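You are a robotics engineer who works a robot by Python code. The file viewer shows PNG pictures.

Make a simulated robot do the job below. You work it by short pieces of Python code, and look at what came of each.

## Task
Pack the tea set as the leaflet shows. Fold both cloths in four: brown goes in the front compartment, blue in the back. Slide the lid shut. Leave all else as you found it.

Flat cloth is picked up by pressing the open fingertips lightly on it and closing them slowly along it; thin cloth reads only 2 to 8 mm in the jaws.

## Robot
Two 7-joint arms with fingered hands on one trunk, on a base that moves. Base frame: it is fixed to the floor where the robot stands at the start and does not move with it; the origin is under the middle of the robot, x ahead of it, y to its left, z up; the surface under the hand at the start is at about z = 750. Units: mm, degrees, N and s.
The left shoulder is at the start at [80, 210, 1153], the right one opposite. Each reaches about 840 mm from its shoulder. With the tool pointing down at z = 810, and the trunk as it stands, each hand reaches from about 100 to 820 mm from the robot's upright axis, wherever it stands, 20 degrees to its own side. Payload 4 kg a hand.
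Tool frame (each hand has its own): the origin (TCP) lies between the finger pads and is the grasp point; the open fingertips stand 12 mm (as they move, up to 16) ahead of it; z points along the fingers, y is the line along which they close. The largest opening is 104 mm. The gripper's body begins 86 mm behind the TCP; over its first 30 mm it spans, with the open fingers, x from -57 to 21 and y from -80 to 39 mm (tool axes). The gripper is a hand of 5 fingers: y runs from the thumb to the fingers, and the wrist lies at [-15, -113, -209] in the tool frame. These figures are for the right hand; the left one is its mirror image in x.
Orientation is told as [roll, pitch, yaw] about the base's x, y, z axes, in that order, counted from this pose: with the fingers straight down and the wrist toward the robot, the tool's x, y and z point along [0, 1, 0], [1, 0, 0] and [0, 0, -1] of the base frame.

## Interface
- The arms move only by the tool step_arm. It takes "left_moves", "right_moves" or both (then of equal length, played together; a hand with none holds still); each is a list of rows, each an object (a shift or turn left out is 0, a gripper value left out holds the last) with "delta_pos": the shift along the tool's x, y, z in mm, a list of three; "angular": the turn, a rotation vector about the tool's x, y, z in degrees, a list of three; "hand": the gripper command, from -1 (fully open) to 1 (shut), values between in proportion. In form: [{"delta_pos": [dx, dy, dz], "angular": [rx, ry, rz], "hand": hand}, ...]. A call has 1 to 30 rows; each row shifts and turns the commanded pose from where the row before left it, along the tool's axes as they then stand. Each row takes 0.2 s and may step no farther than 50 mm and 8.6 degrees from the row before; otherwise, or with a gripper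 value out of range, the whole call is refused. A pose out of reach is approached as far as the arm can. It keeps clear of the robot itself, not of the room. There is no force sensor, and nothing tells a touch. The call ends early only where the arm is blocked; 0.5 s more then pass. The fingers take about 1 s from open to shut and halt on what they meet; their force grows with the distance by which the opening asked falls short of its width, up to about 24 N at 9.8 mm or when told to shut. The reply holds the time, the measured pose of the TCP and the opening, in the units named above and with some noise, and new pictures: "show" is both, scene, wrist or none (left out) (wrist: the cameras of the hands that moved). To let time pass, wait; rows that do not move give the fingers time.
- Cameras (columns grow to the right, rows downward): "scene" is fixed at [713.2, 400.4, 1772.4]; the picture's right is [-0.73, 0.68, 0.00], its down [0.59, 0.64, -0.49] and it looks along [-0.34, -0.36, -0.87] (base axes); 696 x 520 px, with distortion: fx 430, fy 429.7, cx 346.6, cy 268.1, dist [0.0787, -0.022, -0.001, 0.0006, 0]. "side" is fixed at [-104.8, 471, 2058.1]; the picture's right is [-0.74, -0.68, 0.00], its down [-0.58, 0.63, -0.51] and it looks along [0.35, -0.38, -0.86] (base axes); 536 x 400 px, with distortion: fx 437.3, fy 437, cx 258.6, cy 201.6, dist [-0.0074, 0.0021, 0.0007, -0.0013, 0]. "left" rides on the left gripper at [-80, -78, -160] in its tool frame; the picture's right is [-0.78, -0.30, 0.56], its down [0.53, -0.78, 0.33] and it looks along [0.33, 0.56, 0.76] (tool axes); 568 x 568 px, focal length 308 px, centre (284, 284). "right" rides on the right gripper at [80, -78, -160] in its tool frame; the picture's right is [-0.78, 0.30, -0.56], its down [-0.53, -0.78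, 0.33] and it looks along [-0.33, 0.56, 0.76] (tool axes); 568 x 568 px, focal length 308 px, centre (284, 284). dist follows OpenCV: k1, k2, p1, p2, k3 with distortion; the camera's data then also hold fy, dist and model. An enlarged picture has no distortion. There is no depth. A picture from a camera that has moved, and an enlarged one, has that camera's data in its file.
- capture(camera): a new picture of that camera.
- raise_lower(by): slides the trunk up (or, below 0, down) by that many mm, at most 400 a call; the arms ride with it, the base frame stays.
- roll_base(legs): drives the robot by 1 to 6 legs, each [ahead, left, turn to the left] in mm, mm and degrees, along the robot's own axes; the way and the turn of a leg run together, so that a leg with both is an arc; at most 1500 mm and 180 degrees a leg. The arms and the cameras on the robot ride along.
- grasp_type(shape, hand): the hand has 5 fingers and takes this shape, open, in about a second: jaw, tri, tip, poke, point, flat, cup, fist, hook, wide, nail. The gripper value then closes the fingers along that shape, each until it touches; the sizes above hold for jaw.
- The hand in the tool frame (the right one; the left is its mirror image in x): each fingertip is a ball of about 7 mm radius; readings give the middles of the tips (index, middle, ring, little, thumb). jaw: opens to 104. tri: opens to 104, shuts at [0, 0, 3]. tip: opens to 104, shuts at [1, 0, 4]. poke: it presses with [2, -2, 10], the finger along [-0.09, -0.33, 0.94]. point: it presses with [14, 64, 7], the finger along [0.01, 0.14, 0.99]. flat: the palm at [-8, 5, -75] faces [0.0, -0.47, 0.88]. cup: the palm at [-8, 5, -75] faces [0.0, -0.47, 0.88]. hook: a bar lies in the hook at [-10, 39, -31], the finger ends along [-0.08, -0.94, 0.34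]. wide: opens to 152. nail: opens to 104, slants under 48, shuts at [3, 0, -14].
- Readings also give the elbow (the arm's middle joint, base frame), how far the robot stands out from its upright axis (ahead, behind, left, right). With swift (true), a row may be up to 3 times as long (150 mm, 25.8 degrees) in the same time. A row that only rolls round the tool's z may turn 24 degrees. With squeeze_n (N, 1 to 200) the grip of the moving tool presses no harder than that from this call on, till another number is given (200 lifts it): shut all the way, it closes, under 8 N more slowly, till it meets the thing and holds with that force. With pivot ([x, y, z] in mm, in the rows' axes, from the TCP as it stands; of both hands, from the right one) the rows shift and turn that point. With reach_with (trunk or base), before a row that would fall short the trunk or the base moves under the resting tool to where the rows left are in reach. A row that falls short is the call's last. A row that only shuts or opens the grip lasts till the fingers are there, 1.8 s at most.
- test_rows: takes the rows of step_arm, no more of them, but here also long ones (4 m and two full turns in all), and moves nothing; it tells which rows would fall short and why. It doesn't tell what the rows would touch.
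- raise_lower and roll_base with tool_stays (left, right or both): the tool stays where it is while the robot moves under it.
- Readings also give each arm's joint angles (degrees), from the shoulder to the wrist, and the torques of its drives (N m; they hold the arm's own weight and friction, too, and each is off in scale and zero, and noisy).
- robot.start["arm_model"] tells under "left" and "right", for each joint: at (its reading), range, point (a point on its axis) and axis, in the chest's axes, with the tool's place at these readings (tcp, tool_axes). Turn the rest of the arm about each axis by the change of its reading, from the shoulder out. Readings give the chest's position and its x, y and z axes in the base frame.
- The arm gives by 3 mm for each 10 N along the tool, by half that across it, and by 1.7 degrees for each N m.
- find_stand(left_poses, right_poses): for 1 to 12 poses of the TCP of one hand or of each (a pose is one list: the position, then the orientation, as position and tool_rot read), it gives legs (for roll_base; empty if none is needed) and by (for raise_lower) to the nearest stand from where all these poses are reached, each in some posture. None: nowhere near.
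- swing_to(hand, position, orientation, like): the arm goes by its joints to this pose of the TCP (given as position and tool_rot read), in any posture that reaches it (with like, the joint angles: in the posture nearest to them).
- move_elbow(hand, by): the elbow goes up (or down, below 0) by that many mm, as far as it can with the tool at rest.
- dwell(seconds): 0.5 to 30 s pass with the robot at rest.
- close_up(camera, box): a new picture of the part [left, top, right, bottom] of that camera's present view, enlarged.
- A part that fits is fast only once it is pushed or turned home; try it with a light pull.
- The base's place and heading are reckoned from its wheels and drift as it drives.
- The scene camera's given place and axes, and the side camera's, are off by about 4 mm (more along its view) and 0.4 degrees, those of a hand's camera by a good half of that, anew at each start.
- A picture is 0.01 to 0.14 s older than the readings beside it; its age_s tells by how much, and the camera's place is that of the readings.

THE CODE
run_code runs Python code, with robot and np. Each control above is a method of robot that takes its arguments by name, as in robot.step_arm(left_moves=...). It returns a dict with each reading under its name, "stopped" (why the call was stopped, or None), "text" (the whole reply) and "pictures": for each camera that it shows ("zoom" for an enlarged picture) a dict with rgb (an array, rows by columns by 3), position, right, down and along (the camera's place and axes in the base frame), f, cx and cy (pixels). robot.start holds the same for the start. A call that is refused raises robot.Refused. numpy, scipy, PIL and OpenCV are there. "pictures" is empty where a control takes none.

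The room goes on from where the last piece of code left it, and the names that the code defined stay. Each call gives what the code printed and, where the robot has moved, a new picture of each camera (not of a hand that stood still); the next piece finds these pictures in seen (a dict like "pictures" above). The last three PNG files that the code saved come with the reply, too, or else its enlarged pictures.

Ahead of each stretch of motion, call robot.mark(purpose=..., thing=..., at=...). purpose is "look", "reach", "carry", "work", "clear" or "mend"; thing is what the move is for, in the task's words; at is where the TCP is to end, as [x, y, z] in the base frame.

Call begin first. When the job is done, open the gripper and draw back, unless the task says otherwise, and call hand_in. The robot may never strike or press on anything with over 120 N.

Request:
begin()

```text
The code runs in /workdir/runs/start0.
t: 0.0
left_position: [502.0, 272.0, 981.5]
left_tool_rot: [0.0, 0.1, 0.0]
left_opening: 104.2
left_shape: jaw
left_fingertips: [[-5.9, 57.6, 2.2], [10.6, 59.4, 3.4], [28.0, 60.2, 0.3], [43.2, 56.9, -19.1], [-0.2, -59.6, 2.7]]
left_joint angles: [14.9, 42.9, -1.0, 108.4, 9.9, -114.7, -6.8]
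left_joint torques: [-0.18, 11.34, -0.16, 3.92, 0.09, 0.9, 0.09]
left_elbow: [259.4, 258.4, 921.0]
right_position: [455.4, -123.6, 956.0]
right_tool_rot: [-0.1, 0.1, 0.0]
right_opening: 103.4
right_shape: jaw
right_fingertips: [[5.7, 57.6, 2.9], [-10.8, 59.3, 4.0], [-28.2, 58.9, 0.0], [-42.7, 57.1, -18.9], [-0.1, -59.2, 1.9]]
right_joint angles: [-21.9, 33.7, 7.6, 119.1, -14.0, -115.3, 3.8]
right_joint torques: [0.68, 10.31, -0.44, 2.79, -0.1, 0.67, 0.02]
right_elbow: [216.5, -153.8, 893.9]
trunk travel left (down, up): [-528.0, 312.0]
robot x, y, heading: [-0.3, 2.7, 0.0]
stands out: [579.0, 270.0, 335.0, 293.0]
chest position: [3.7, 0.7, 1152.7]
chest axes: [[1.0, 0.0, -0.0025], [0.0, 1.0, -0.0005], [0.0025, 0.0005, 1.0]]
at 0 s; pictures: scene, right, left, side
```

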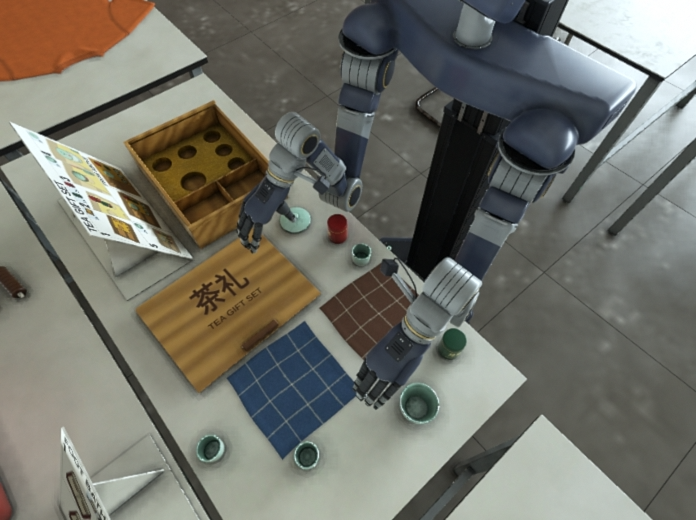

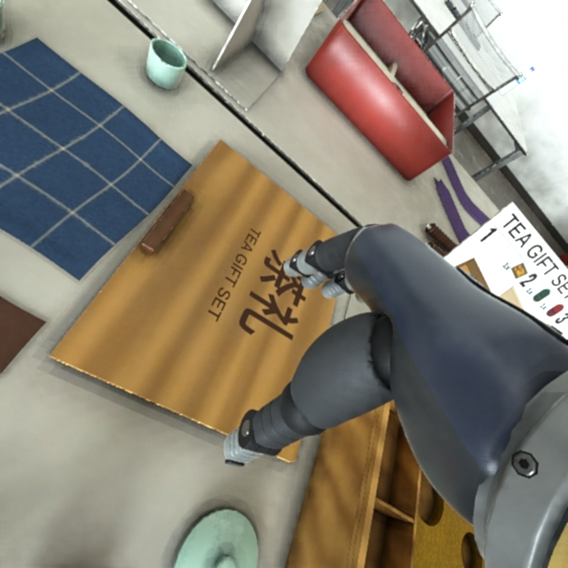

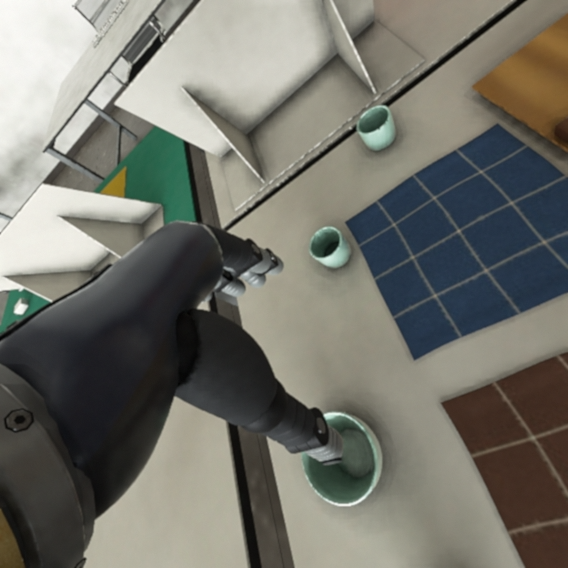

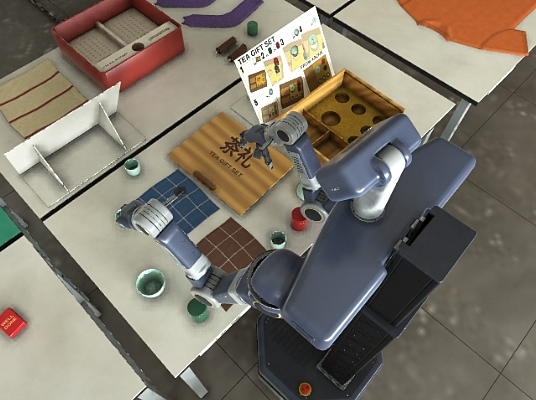

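```python
import numpy as np, cv2
from PIL import Image
print(robot.start.keys())
for k,v in robot.start['pictures'].items():
    print(k,{a:b for a,b in v.items() if a!='rgb'}, v['rgb'].shape)
r=robot.close_up(camera='side',box=[225,0,345,130])
Image.fromarray(r['pictures']['zoom']['rgb']).save('z1.png')
print({a:b for a,b in r['pictures']['zoom'].items() if a!='rgb'}, r['pictures']['zoom']['rgb'].shape)
r=robot.close_up(camera='scene',box=[0,110,200,310])
Image.fromarray(r['pictures']['zoom']['rgb']).save('z2.png')
r=robot.close_up(camera='scene',box=[110,90,290,260])
Image.fromarray(r['pictures']['zoom']['rgb']).save('z3.png')
print(robot.start['arm_model'])
```

```text
dict_keys(['stopped', 'text', 't', 'left_position', 'left_tool_rot', 'left_opening', 'left_shape', 'left_fingertips', 'left_joint angles', 'left_joint torques', 'left_elbow', 'right_position', 'right_tool_rot', 'right_opening', 'right_shape', 'right_fingertips', 'right_joint angles', 'right_joint torques', 'right_elbow', 'trunk travel left (down, up)', 'robot x, y, heading', 'stands out', 'chest position', 'chest axes', 'pictures', 'arm_model'])
scene {'position': array([ 713.2,  400.4, 1772.4]), 'right': array([-0.7308,  0.6826,  0.    ]), 'down': array([ 0.5945,  0.6364, -0.4915]), 'along': array([-0.3355, -0.3592, -0.8709]), 'f': 430.0, 'cx': 346.6, 'cy': 268.1, 'fy': 429.7, 'dist': array([ 0.0787, -0.022 , -0.001 ,  0.0006,  0.    ]), 'model': 'radial', 'age_s': 0.044} (520, 696, 3)
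right {'position': array([ 379.2,  -40.9, 1115.6]), 'right': array([ 0.2985, -0.7753,  0.5565]), 'down': array([-0.7771, -0.536 , -0.33  ]), 'along': array([ 0.5542, -0.334 , -0.7625]), 'f': 307.8, 'cx': 284.0, 'cy': 284.0, 'age_s': 0.045} (568, 568, 3)
left {'position': array([ 423.7,  192.4, 1143.3]), 'right': array([-0.2971, -0.7764, -0.5558]), 'down': array([-0.7787,  0.5339, -0.3295]), 'along': array([ 0.5525,  0.335 , -0.7632]), 'f': 307.8, 'cx': 284.0, 'cy': 284.0, 'age_s': 0.037} (568, 568, 3)
side {'position': array([-104.8,  471. , 2058.1]), 'right': array([-0.7362, -0.6768,  0.    ]), 'down': array([-0.5819,  0.633 , -0.5106]), 'along': array([ 0.3456, -0.3759, -0.8598]), 'f': 437.3, 'cx': 258.6, 'cy': 201.6, 'fy': 437.0, 'dist': array([-0.0074,  0.0021,  0.0007, -0.0013,  0.    ]), 'model': 'radial', 'age_s': 0.044} (400, 536, 3)
{'position': array([-104.8,  471. , 2058.1]), 'right': array([-0.7362, -0.6768,  0.    ]), 'down': array([-0.5819,  0.633 , -0.5106]), 'along': array([ 0.3456, -0.3759, -0.8598]), 'f': 1323.6, 'cx': 187.3, 'cy': 612.6, 'age_s': 0.044} (396, 536, 3)
{'left': {'at': [14.88, 42.94, -0.96, 108.42, 9.94, -114.73, -6.8], 'range': [[-107.0, 107.0], [-66.0, 124.0], [-147.0, 147.0], [2.0, 147.0], [-164.0, 164.0], [-115.0, 115.0], [-172.0, 172.0]], 'point': [[76.9, 209.4, 70.4], [77.1, 209.4, 0.4], [136.5, 225.2, -65.3], [261.0, 258.6, -232.4], [288.6, 264.5, -138.5], [383.5, 286.3, 40.8], [425.8, 286.4, -14.9]], 'axis': [[-0.0025, -0.0005, 1.0], [0.2568, -0.9665, 0.0002], [-0.6602, -0.1753, 0.7304], [0.2449, -0.9695, -0.0113], [-0.4651, -0.1072, -0.8788], [0.0943, -0.993, 0.0712], [-0.6049, -0.0004, 0.7963]], 'slides': [False, False, False, False, False, False, False], 'tcp': [497.8, 271.4, -168.0], 'tool_axes': [[-0.0001, 1.0, 0.0004], [1.0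, 0.0001, 0.0039], [0.0039, 0.0004, -1.0]]}, 'right': {'at': [-21.87, 33.72, 7.63, 119.07, -14.04, -115.34, 3.84], 'range': [[-107.0, 107.0], [-66.0, 124.0], [-147.0, 147.0], [2.0, 147.0], [-164.0, 164.0], [-115.0, 115.0], [-172.0, 172.0]], 'point': [[76.9, -210.6, 70.2], [77.1, -210.6, 0.2], [123.7, -191.9, -74.5], [216.0, -152.1, -260.0], [243.2, -151.8, -165.7], [336.9, -139.5, 15.0], [379.2, -139.5, -40.7]], 'axis': [[0.0025, 0.0005, -1.0], [0.3725, -0.928, 0.0005], [0.5173, 0.2072, -0.8304], [0.267, -0.9609, -0.0735], [0.4593, 0.0598, 0.8863], [0.0534, -0.9978, 0.0397], [0.6048, 0.0007, -0.7964]], 'slides': [False, False, False, False, False, False, False], 'tcp': [451.1, -124.4, -193.7], 'tool_axes': [[-0.0001, 1.0, 0.0009], [1.0, 0.0001, 0.0038], [0.0038, 0.0009, -1.0]]}}
at 0 s; pictures: z1.png, z2.png, z3.png
```

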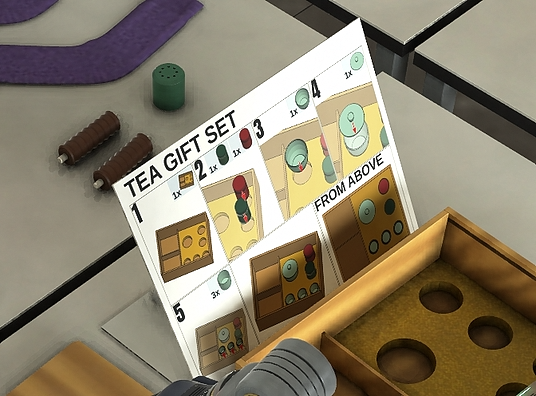

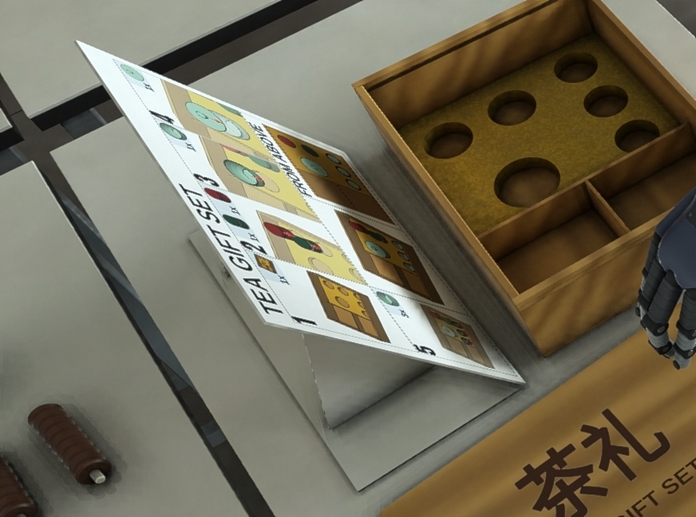

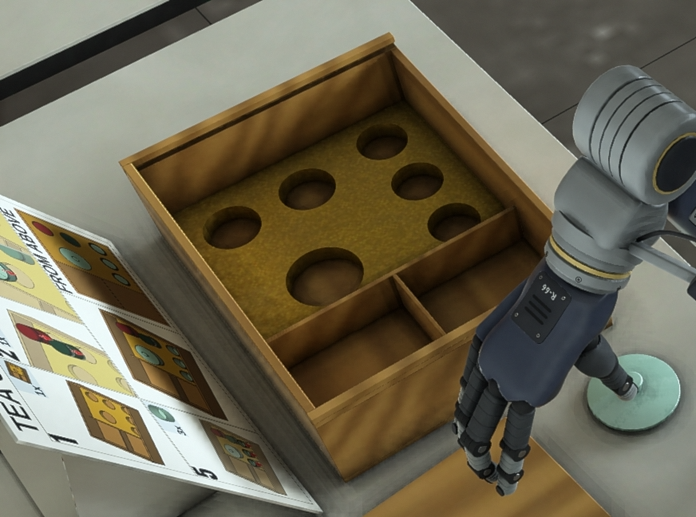

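```python
def zoom(cam,box,name=None,scale=1):
    r=robot.close_up(camera=cam,box=box)
    p=r['pictures']['zoom']
    if name:
        im=Image.fromarray(p['rgb'])
        if scale!=1: im=im.resize((int(im.width*scale),int(im.height*scale)),Image.LANCZOS)
        im.save(name)
    return p
zoom('side',[240,10,330,77],'z1.png',2)
zoom('side',[245,50,335,117],'z2.png',2)
zoom('side',[270,45,340,97],'z3.png',2)
```

```text
at 0 s; pictures: z1.png, z2.png, z3.png
```

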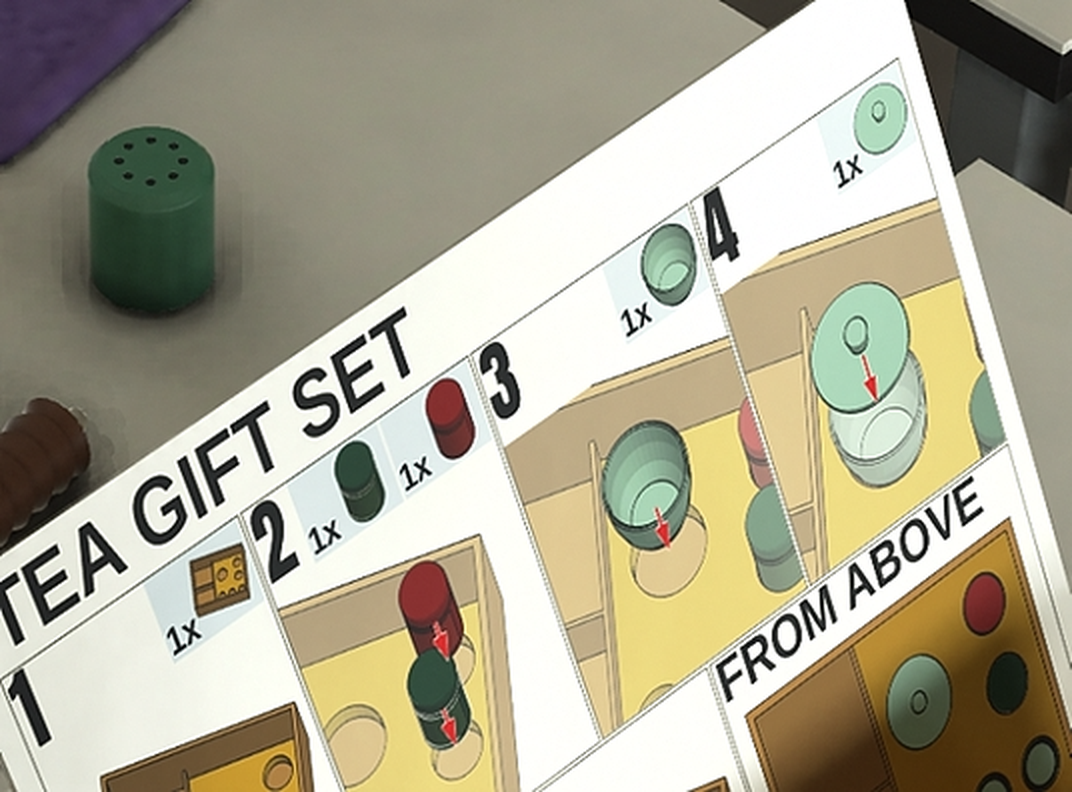

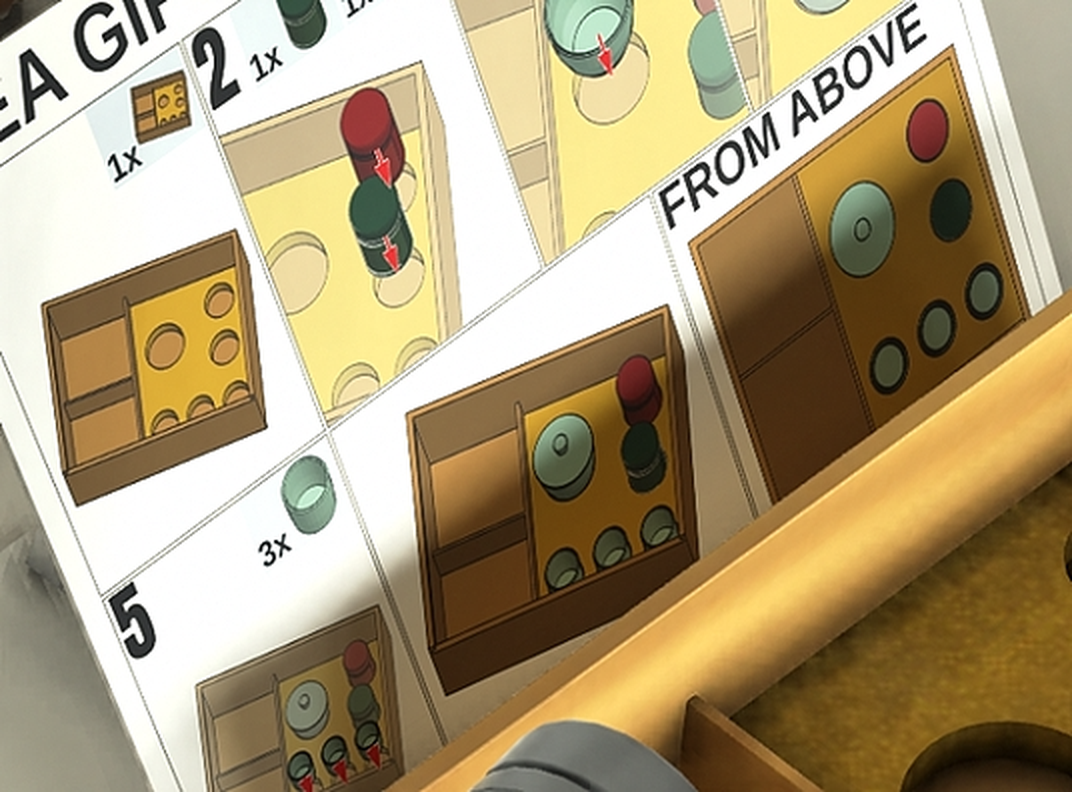

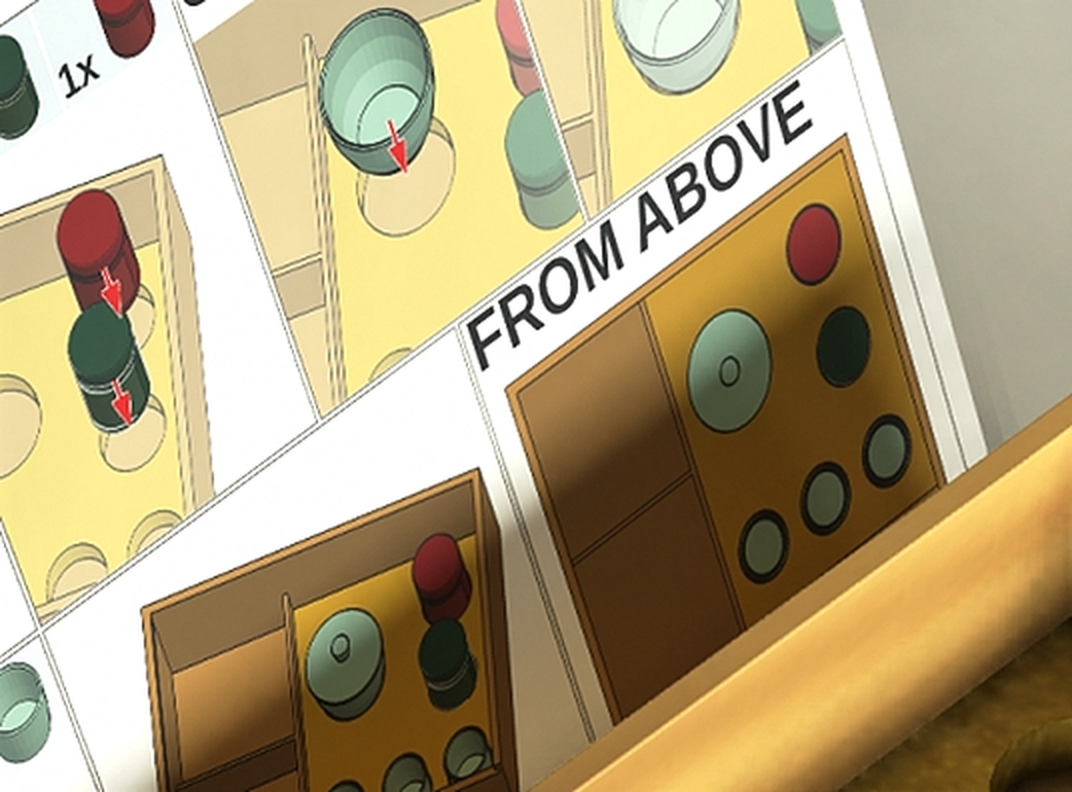

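```python
def proj(p,P):
    P=np.asarray(P,float); d=P-p['position']
    x=d@p['right']/(d@p['along']); y=d@p['down']/(d@p['along'])
    if 'dist' in p and p['dist'] is not None:
        k1,k2,p1,p2,k3=p['dist']; r2=x*x+y*y
        s=1+k1*r2+k2*r2*r2+k3*r2**3
        x,y=x*s+2*p1*x*y+p2*(r2+2*x*x), y*s+p1*(r2+2*y*y)+2*p2*x*y
    return np.stack([p['f']*x+p['cx'],p.get('fy',p['f'])*y+p['cy']],-1)
def ray(p,u,v):
    x=(u-p['cx'])/p['f']; y=(v-p['cy'])/p.get('fy',p['f'])
    if 'dist' in p and p['dist'] is not None:
        k1,k2,p1,p2,k3=p['dist']; x0,y0=x,y
        for i in range(20):
            r2=x*x+y*y; s=1+k1*r2+k2*r2*r2+k3*r2**3
            x,y=(x0-2*p1*x*y-p2*(r2+2*x*x))/s,(y0-p1*(r2+2*y*y)-2*p2*x*y)/s
    d=p['along']+x*p['right']+y*p['down']
    return d/np.linalg.norm(d)
def onz(p,u,v,z):
    d=ray(p,u,v); t=(z-p['position'][2])/d[2]
    return p['position']+t*d
def tri(obs):
    A=np.zeros((3,3)); b=np.zeros(3)
    for p,u,v in obs:
        d=ray(p,u,v); M=np.eye(3)-np.outer(d,d); A+=M; b+=M@p['position']
    X=np.linalg.solve(A,b)
    res=[np.linalg.norm(np.cross(X-p['position'],ray(p,u,v))) for p,u,v in obs]
    return X,res
def ortho(p,z,xr,yr,s=1.0,grid=50,name=None):
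    # image up = +x, image left = +y
    xs=np.arange(xr[1],xr[0],-1/s); ys=np.arange(yr[1],yr[0],-1/s)
    X,Y=np.meshgrid(xs,ys,indexing='ij')
    uv=proj(p,np.stack([X,Y,np.full_like(X,z)],-1)).astype(np.float32)
    im=cv2.remap(p['rgb'],uv[...,0],uv[...,1],cv2.INTER_CUBIC)
    if grid:
        im=im.copy(); ov=im.copy()
        for x in range(int(np.ceil(xr[0]/grid))*grid,int(xr[1])+1,grid):
            r=int(round((xr[1]-x)*s)); cv2.line(ov,(0,r),(im.shape[1],r),(255,255,0),1)
        for y in range(int(np.ceil(yr[0]/grid))*grid,int(yr[1])+1,grid):
            c=int(round((yr[1]-y)*s)); cv2.line(ov,(c,0),(c,im.shape[0]),(255,255,0),1)
        im=cv2.addWeighted(im,0.7,ov,0.3,0)
        for x in range(int(np.ceil(xr[0]/grid))*grid,int(xr[1])+1,grid):
            r=int(round((xr[1]-x)*s)); cv2.putText(im,str(x),(2,r-2),0,0.4,(255,0,255),1)
        for y in range(int(np.ceil(yr[0]/grid))*grid,int(yr[1])+1,grid):
            c=int(round((yr[1]-y)*s)); cv2.putText(im,str(y),(c+2,12),0,0.4,(255,0,255),1)
    if name: Image.fromarray(im).save(name)
    return im
S=robot.start['pictures']
ortho(S['scene'],750,(150,850),(-650,600),1.0,name='o1.png')
ortho(S['side'],750,(150,850),(-650,600),1.0,name='o2.png')
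```

```text
at 0 s; pictures: o1.png, o2.png
```

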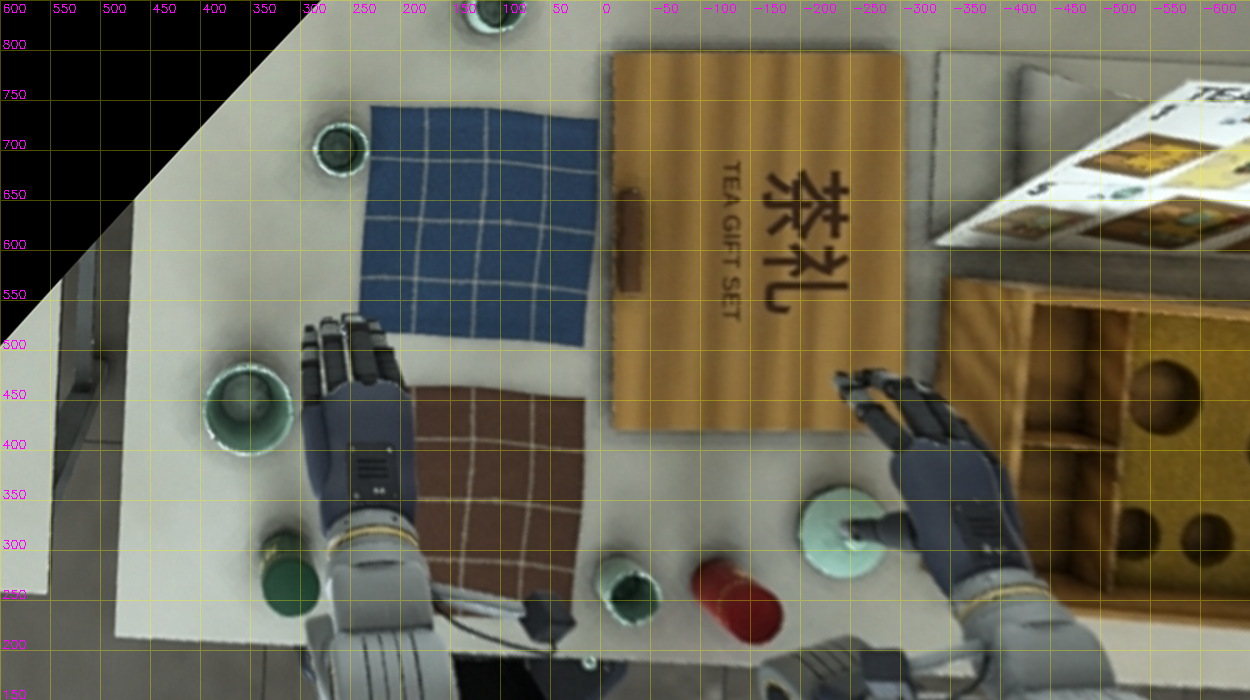

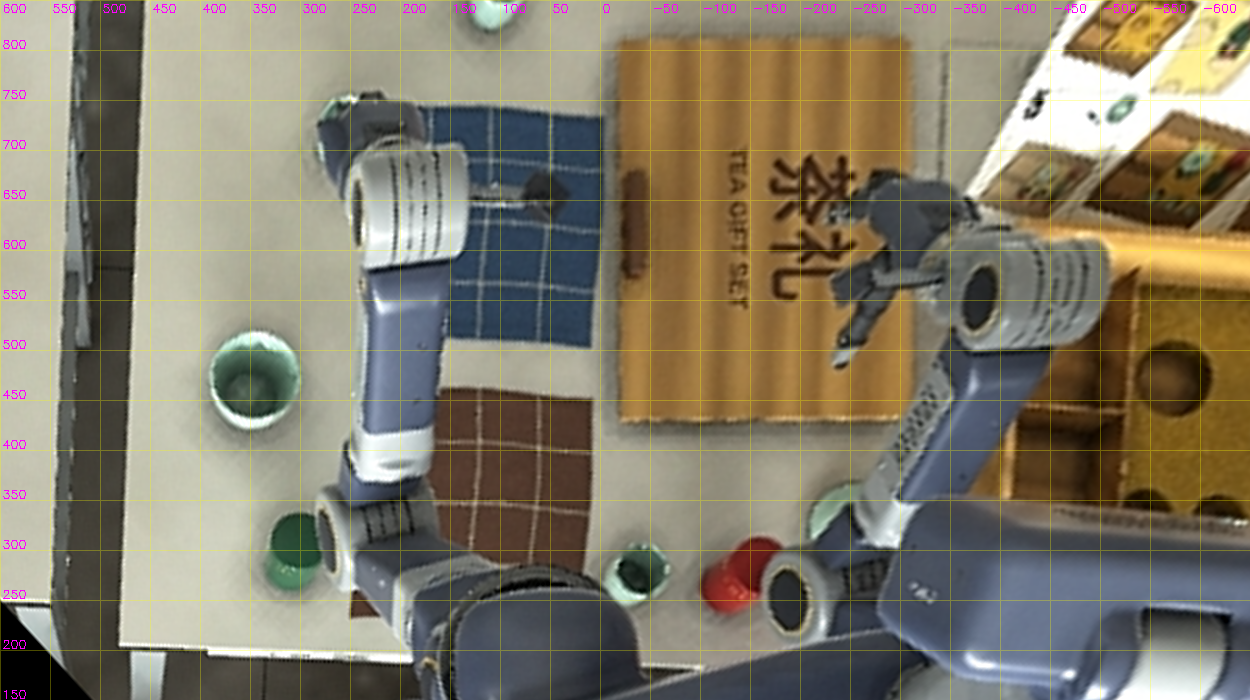

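```python
zA=zoom('scene',[115,95,235,185],'z1.png',1.5)
zB=zoom('scene',[165,170,285,260],'z2.png',1.5)
zC=zoom('side',[290,55,420,152],'z3.png',2)
```

```text
at 0 s; pictures: z1.png, z2.png, z3.png
```

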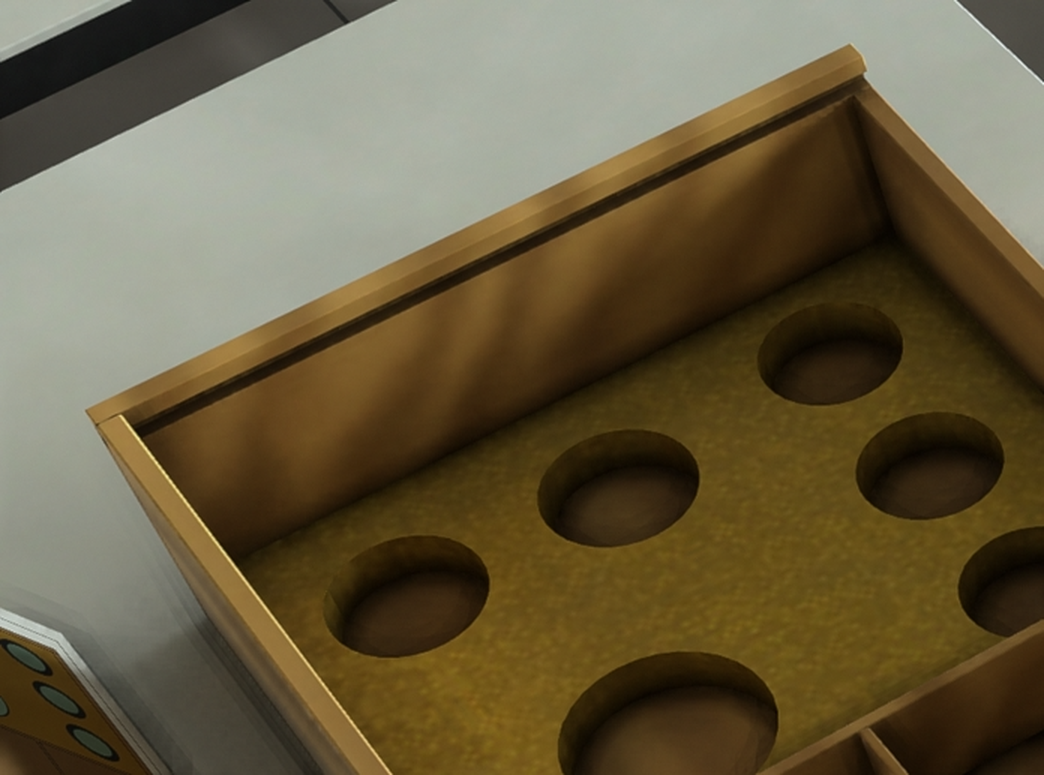

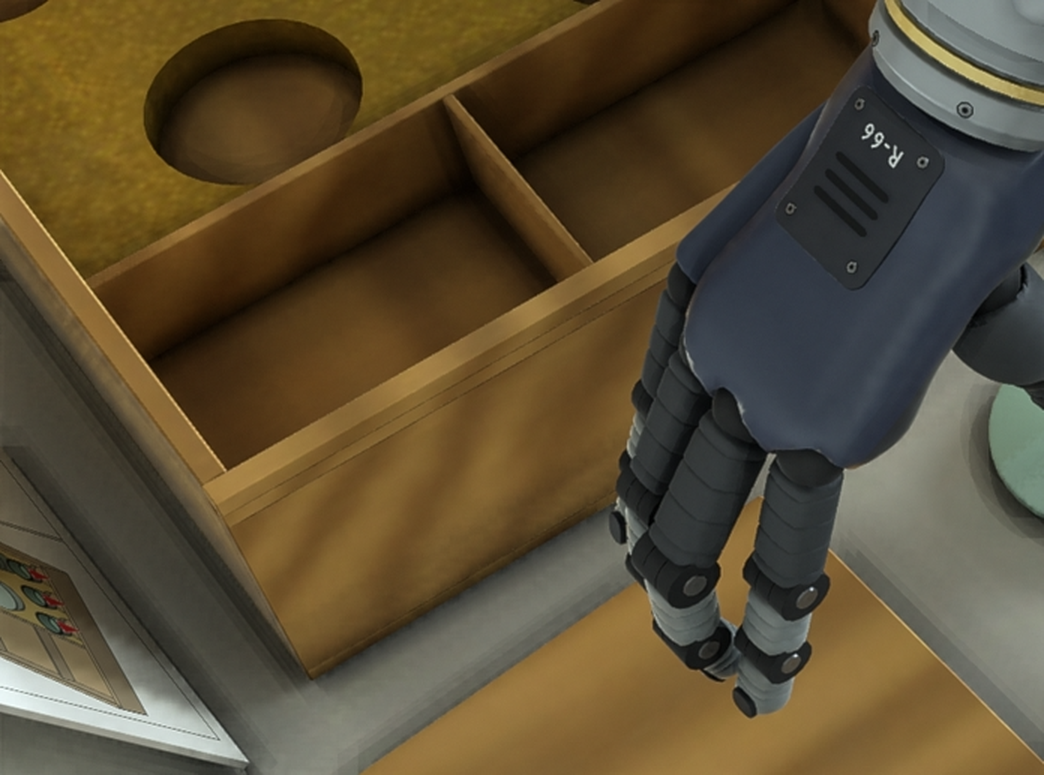

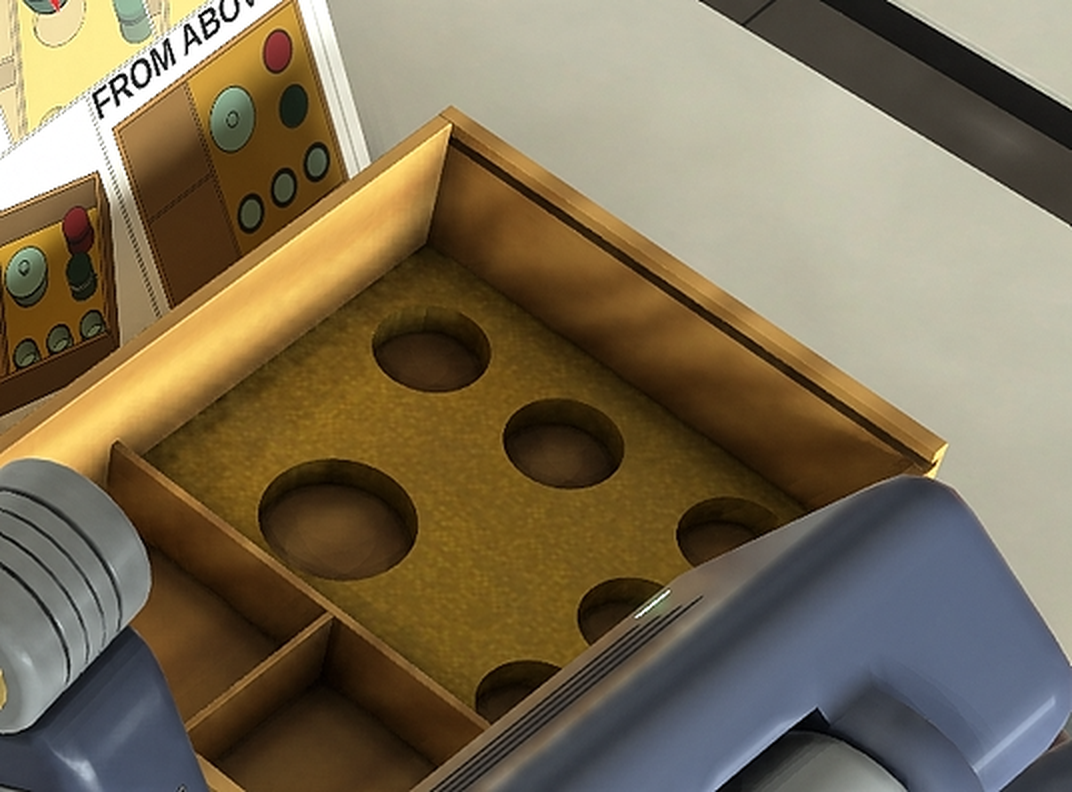

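```python
zD=zoom('scene',[225,300,305,360],'z1.png',1.5)
zE=zoom('right',[30,150,260,380],'z2.png',1.7)
zF=zoom('side',[160,110,300,215],'z3.png',2)
```

```text
at 0 s; pictures: z1.png, z2.png, z3.png
```

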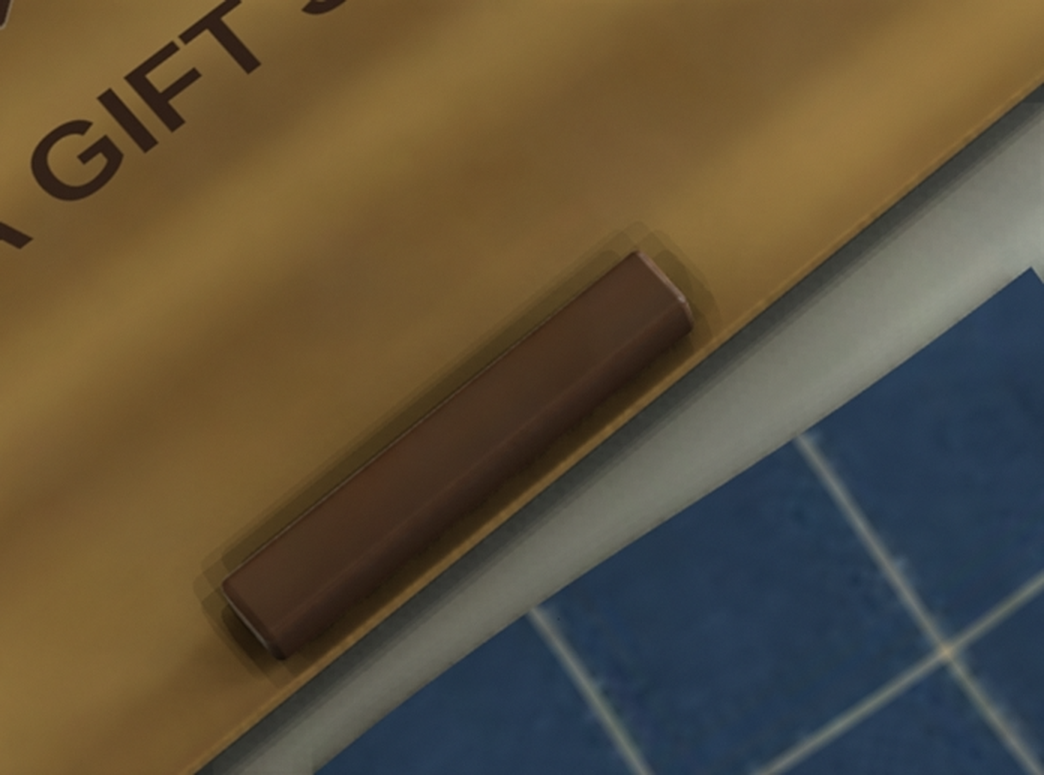

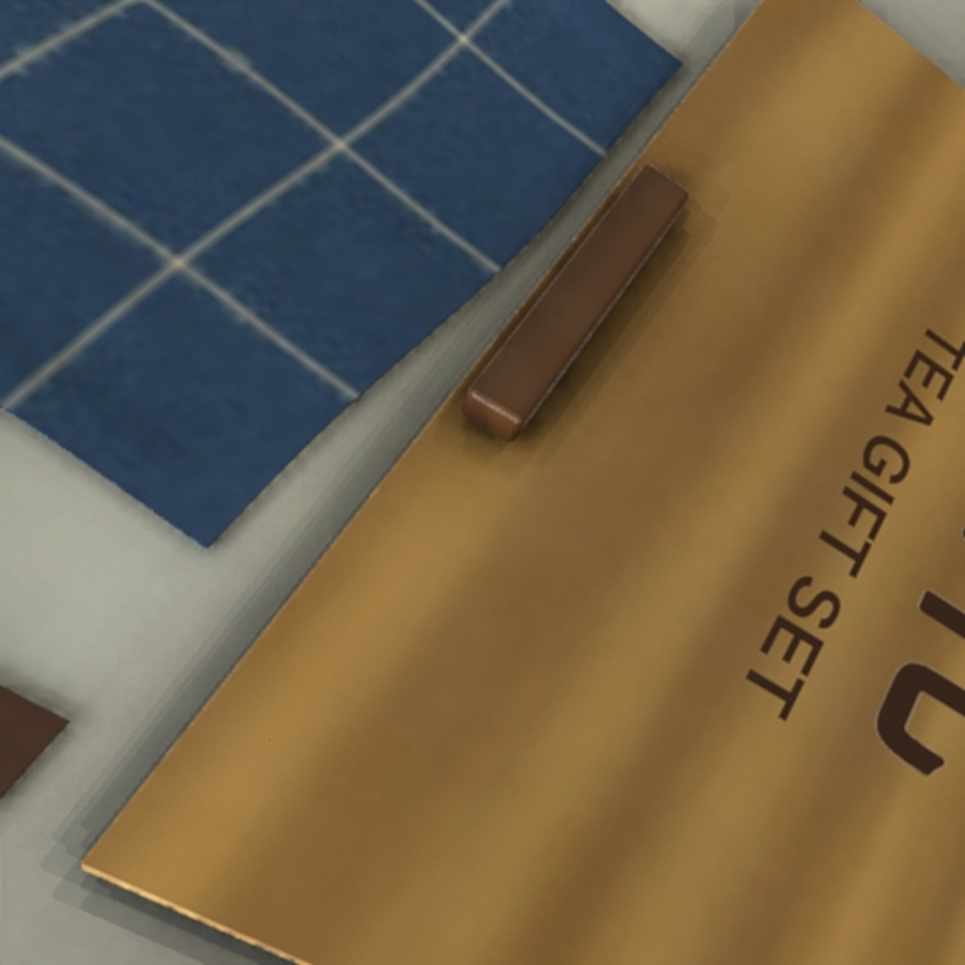

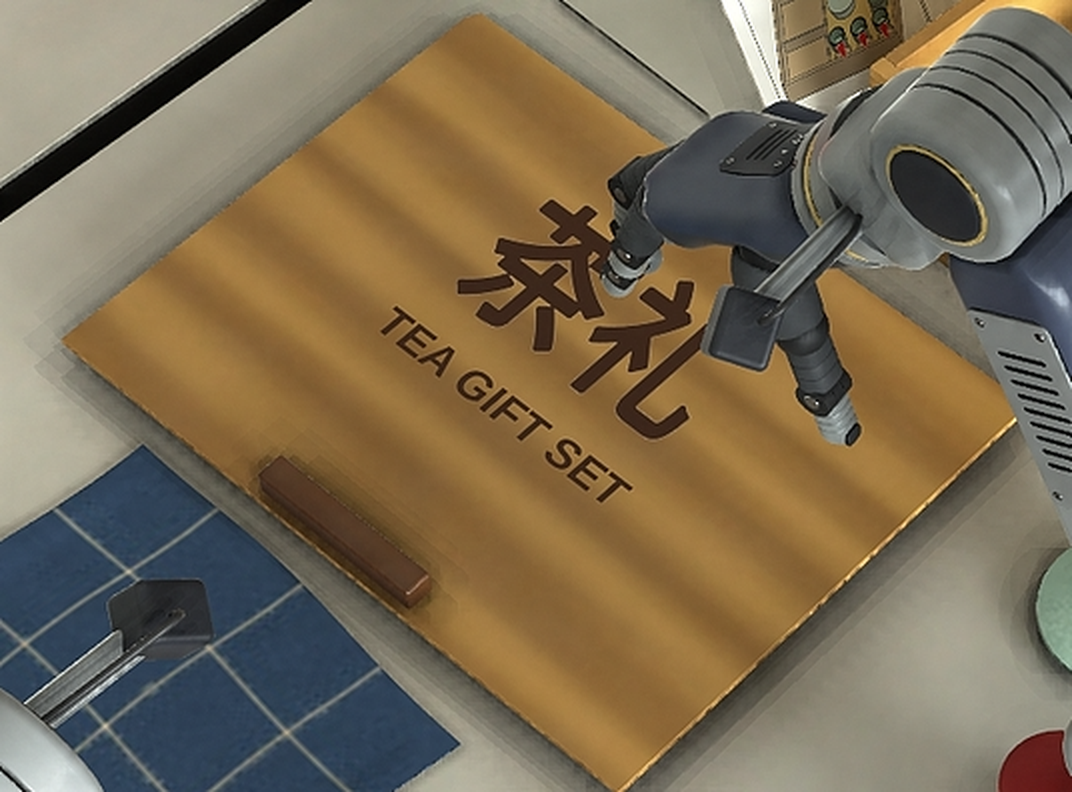

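```python
def O(p,u,v,s): return (p,(u+0.5)/s-0.5,(v+0.5)/s-0.5)
# handle top corners
print('handle a',tri([O(zD,638,253,1.5),O(zE,520,420,1.7),O(zF,430,575,2)]))
print('handle b',tri([O(zD,685,300,1.5),O(zE,468,392,1.7),O(zF,409,592,2)]))
print('handle c',tri([O(zD,222,585,1.5),O(zE,688,192,1.7),O(zF,283,457,2)]))
print('handle d',tri([O(zD,268,640,1.5),O(zE,648,165,1.7),O(zF,260,474,2)]))
print('blue corner',tri([O(zD,1032,267,1.5),O(zE,208,547,1.7),O(zF,461,744,2)]))
print('blue corner2',tri([O(zE,682,63,1.7),O(zF,143,446,2)]))
print('blue x',tri([O(zD,944,652,1.5),O(zE,178,263,1.7)]))
print('lid corner',tri([O(zE,82,864,1.7),O(zF,620,795,2)]))
# box
print('box back right top outer',tri([O(zA,86,411,1.5),O(zC,451,106,2)]))
print('box front right top outer',tri([O(zA,852,44,1.5),O(zC,948,443,2)]))
print('hole red',tri([O(zA,407,596,1.5),O(zC,432,349,2)]))
print('hole green',tri([O(zA,618,488,1.5),O(zC,563,443,2)]))
print('hole bowl',tri([O(zB,253,101,1.5),O(zC,338,519,2)]))
print('divider T',tri([O(zB,449,95,1.5),O(zC,333,616,2)]))
zG=zoom('scene',[250,190,390,295],'z1.png',1.5)
zH=zoom('scene',[385,320,505,440],'z2.png',1.5)
zI=zoom('scene',[180,400,340,520],'z3.png',1.5)
```

```text
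handle a (array([559.34303335, -26.1836381 , 781.60964716]), [np.float64(3.2533526940729884), np.float64(4.090303793869625), np.float64(5.983305786733559)])
handle b (array([558.57991203, -12.17076368, 782.75371364]), [np.float64(3.645484661385046), np.float64(4.716990565194218), np.float64(6.410251034142809)])
handle c (array([657.34737635, -25.87227596, 782.28642188]), [np.float64(2.791283434162599), np.float64(4.042507832901899), np.float64(5.651314411599901)])
handle d (array([657.57793858, -11.86420175, 782.03694556]), [np.float64(2.842761427063028), np.float64(4.010985623687058), np.float64(5.661392397662672)])
blue corner (array([499.18932581,  16.27445671, 751.50399679]), [np.float64(3.7541267534550613), np.float64(3.99933548853577), np.float64(5.501246982897561)])
blue corner2 (array([718.81714917,   3.84466016, 764.15646071]), [np.float64(2.714138412166525), np.float64(2.7141384121666148)])
blue x (array([563.22490155,  68.32647702, 748.46327542]), [np.float64(2.8982142033027154), np.float64(2.8982142033029286)])
lid corner (array([416.04760946,  -7.07541985, 782.18910781]), [np.float64(1.8501417108490121), np.float64(1.85014171084903)])
box back right top outer (array([ 543.27558977, -730.08667174,  849.8913288 ]), [np.float64(5.702560391297454), np.float64(5.702560391297418)])
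box front right top outer (array([ 247.92475959, -708.38444828,  848.02118381]), [np.float64(6.650824295769427), np.float64(6.6508242957694135)])
hole red (array([ 490.48866394, -665.80573559,  771.86914997]), [np.float64(5.603009560988779), np.float64(5.603009560988963)])
hole green (array([ 407.07175793, -659.16136671,  771.79128174]), [np.float64(5.749351662385281), np.float64(5.749351662385168)])
hole bowl (array([ 457.8634495 , -548.77158631,  771.14803393]), [np.float64(5.427145362802374), np.float64(5.427145362802449)])
divider T (array([ 413.53727914, -482.42846697,  795.01676647]), [np.float64(5.100062262538994), np.float64(5.100062262539054)])
at 0 s; pictures: z1.png, z2.png, z3.png
```

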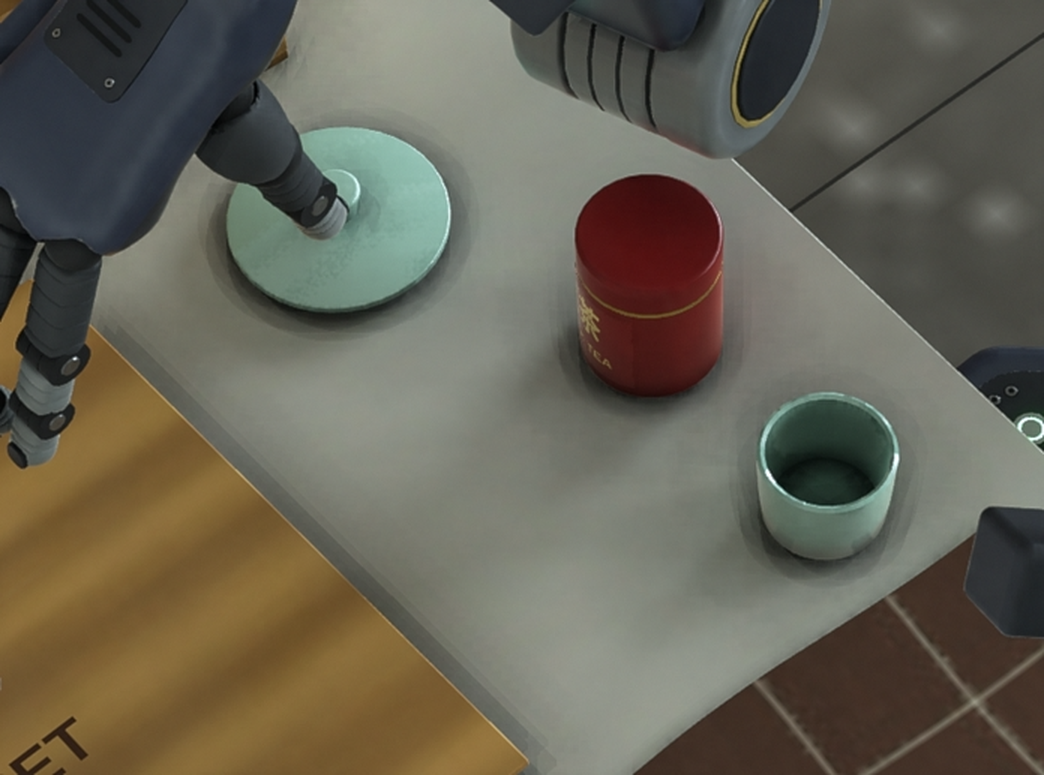

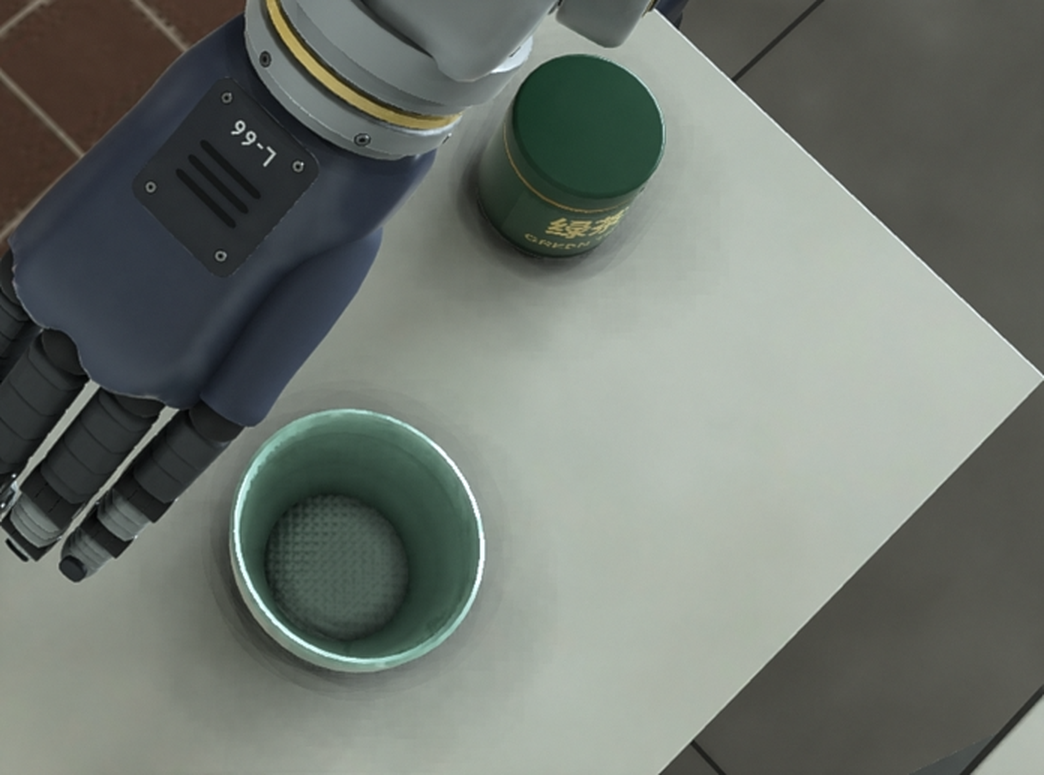

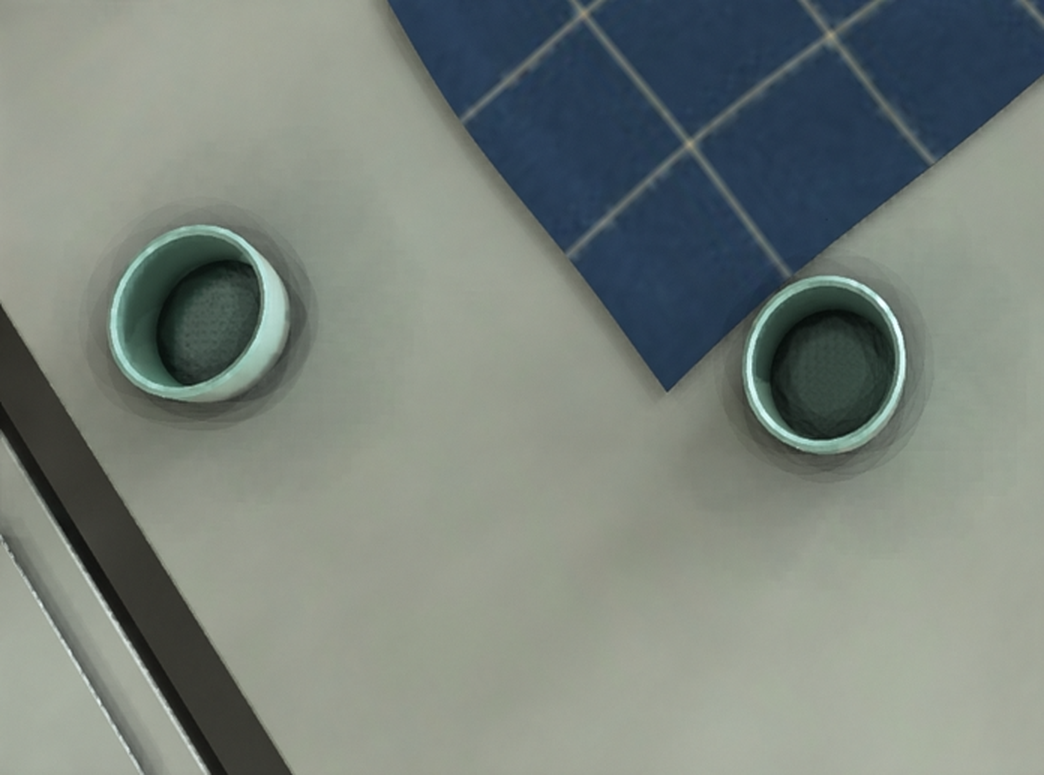

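```python
def zoom_at(cam,P,half,base=None):
    p=base or cur(cam)
    u,v=proj(p,P); h,w=p['rgb'].shape[:2]
    hh=half*h/w
    box=[max(0,u-half),max(0,v-hh),min(w,u+half),min(h,v+hh)]
    return zoom(cam,[int(round(b)) for b in box])
def cur(cam):
    return robot.capture(camera=cam)['pictures'][cam]
C={c:cur(c) for c in ['scene','side','left','right']}
for c in C: print(c,C[c]['position'],C[c]['along'])
ims=[]
Z0={}
for c,half in [('scene',80),('side',65),('left',150),('right',150)]:
    Z0[c,'blue']=zoom_at(c,[620,120,751],half,C[c])
    Z0[c,'brown']=zoom_at(c,[350,130,751],half,C[c])
row=[np.vstack([ortho(Z0[c,'blue'],751,(490,760),(-10,260),1.4),ortho(Z0[c,'brown'],751,(220,490),(-10,260),1.4)]) for c in C]
Image.fromarray(np.hstack(row)).save('o1.png')
```

```text
scene [ 713.2  400.4 1772.4] [-0.3355 -0.3592 -0.8709]
side [-104.8  471.  2058.1] [ 0.3456 -0.3759 -0.8598]
left [ 423.7  192.4 1143.3] [ 0.5525  0.335  -0.7632]
right [ 379.2  -40.9 1115.6] [ 0.5542 -0.334  -0.7625]
Traceback (most recent call last):
  File "code7", line 15, in <module>
    Z0[c,'brown']=zoom_at(c,[350,130,751],half,C[c])
                  ~~~~~~~^^^^^^^^^^^^^^^^^^^^^^^^^^^
  File "code7", line 6, in zoom_at
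    return zoom(cam,[int(round(b)) for b in box])
  File "code2", line 2, in zoom
    r=robot.close_up(camera=cam,box=box)
Refused: -83 is not a number from 0 to 568
at 0 s; pictures: 025_zoom.png, 026_zoom.png, 027_zoom.png
```

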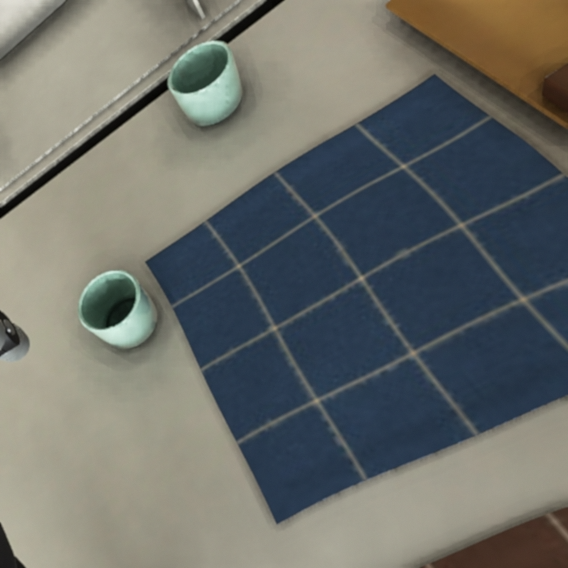

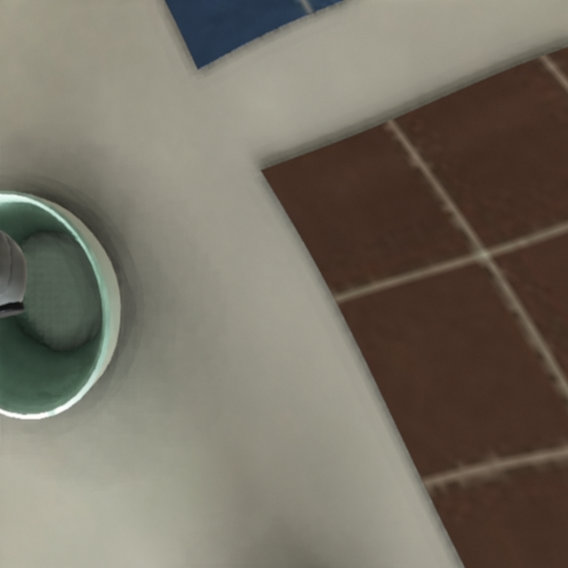

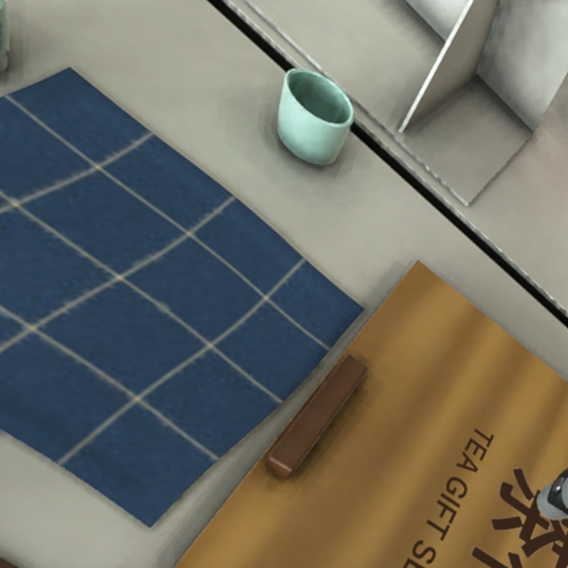

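```python
def zoom_at(cam,P,half,base=None):
    p=base or cur(cam)
    u,v=proj(p,P); h,w=p['rgb'].shape[:2]
    hh=half*h/w
    u=np.clip(u,half,w-half); v=np.clip(v,hh,h-hh)
    box=[u-half,v-hh,u+half,v+hh]
    return zoom(cam,[int(round(b)) for b in box])
Z0['right','brown']=zoom_at('right',[350,130,751],150,C['right'])
row=[np.vstack([ortho(Z0[c,'blue'],751,(490,760),(-10,260),1.4),ortho(Z0[c,'brown'],751,(220,490),(-10,260),1.4)]) for c in C]
Image.fromarray(np.hstack(row)).save('o1.png')
```

```text
at 0 s; pictures: o1.png
```

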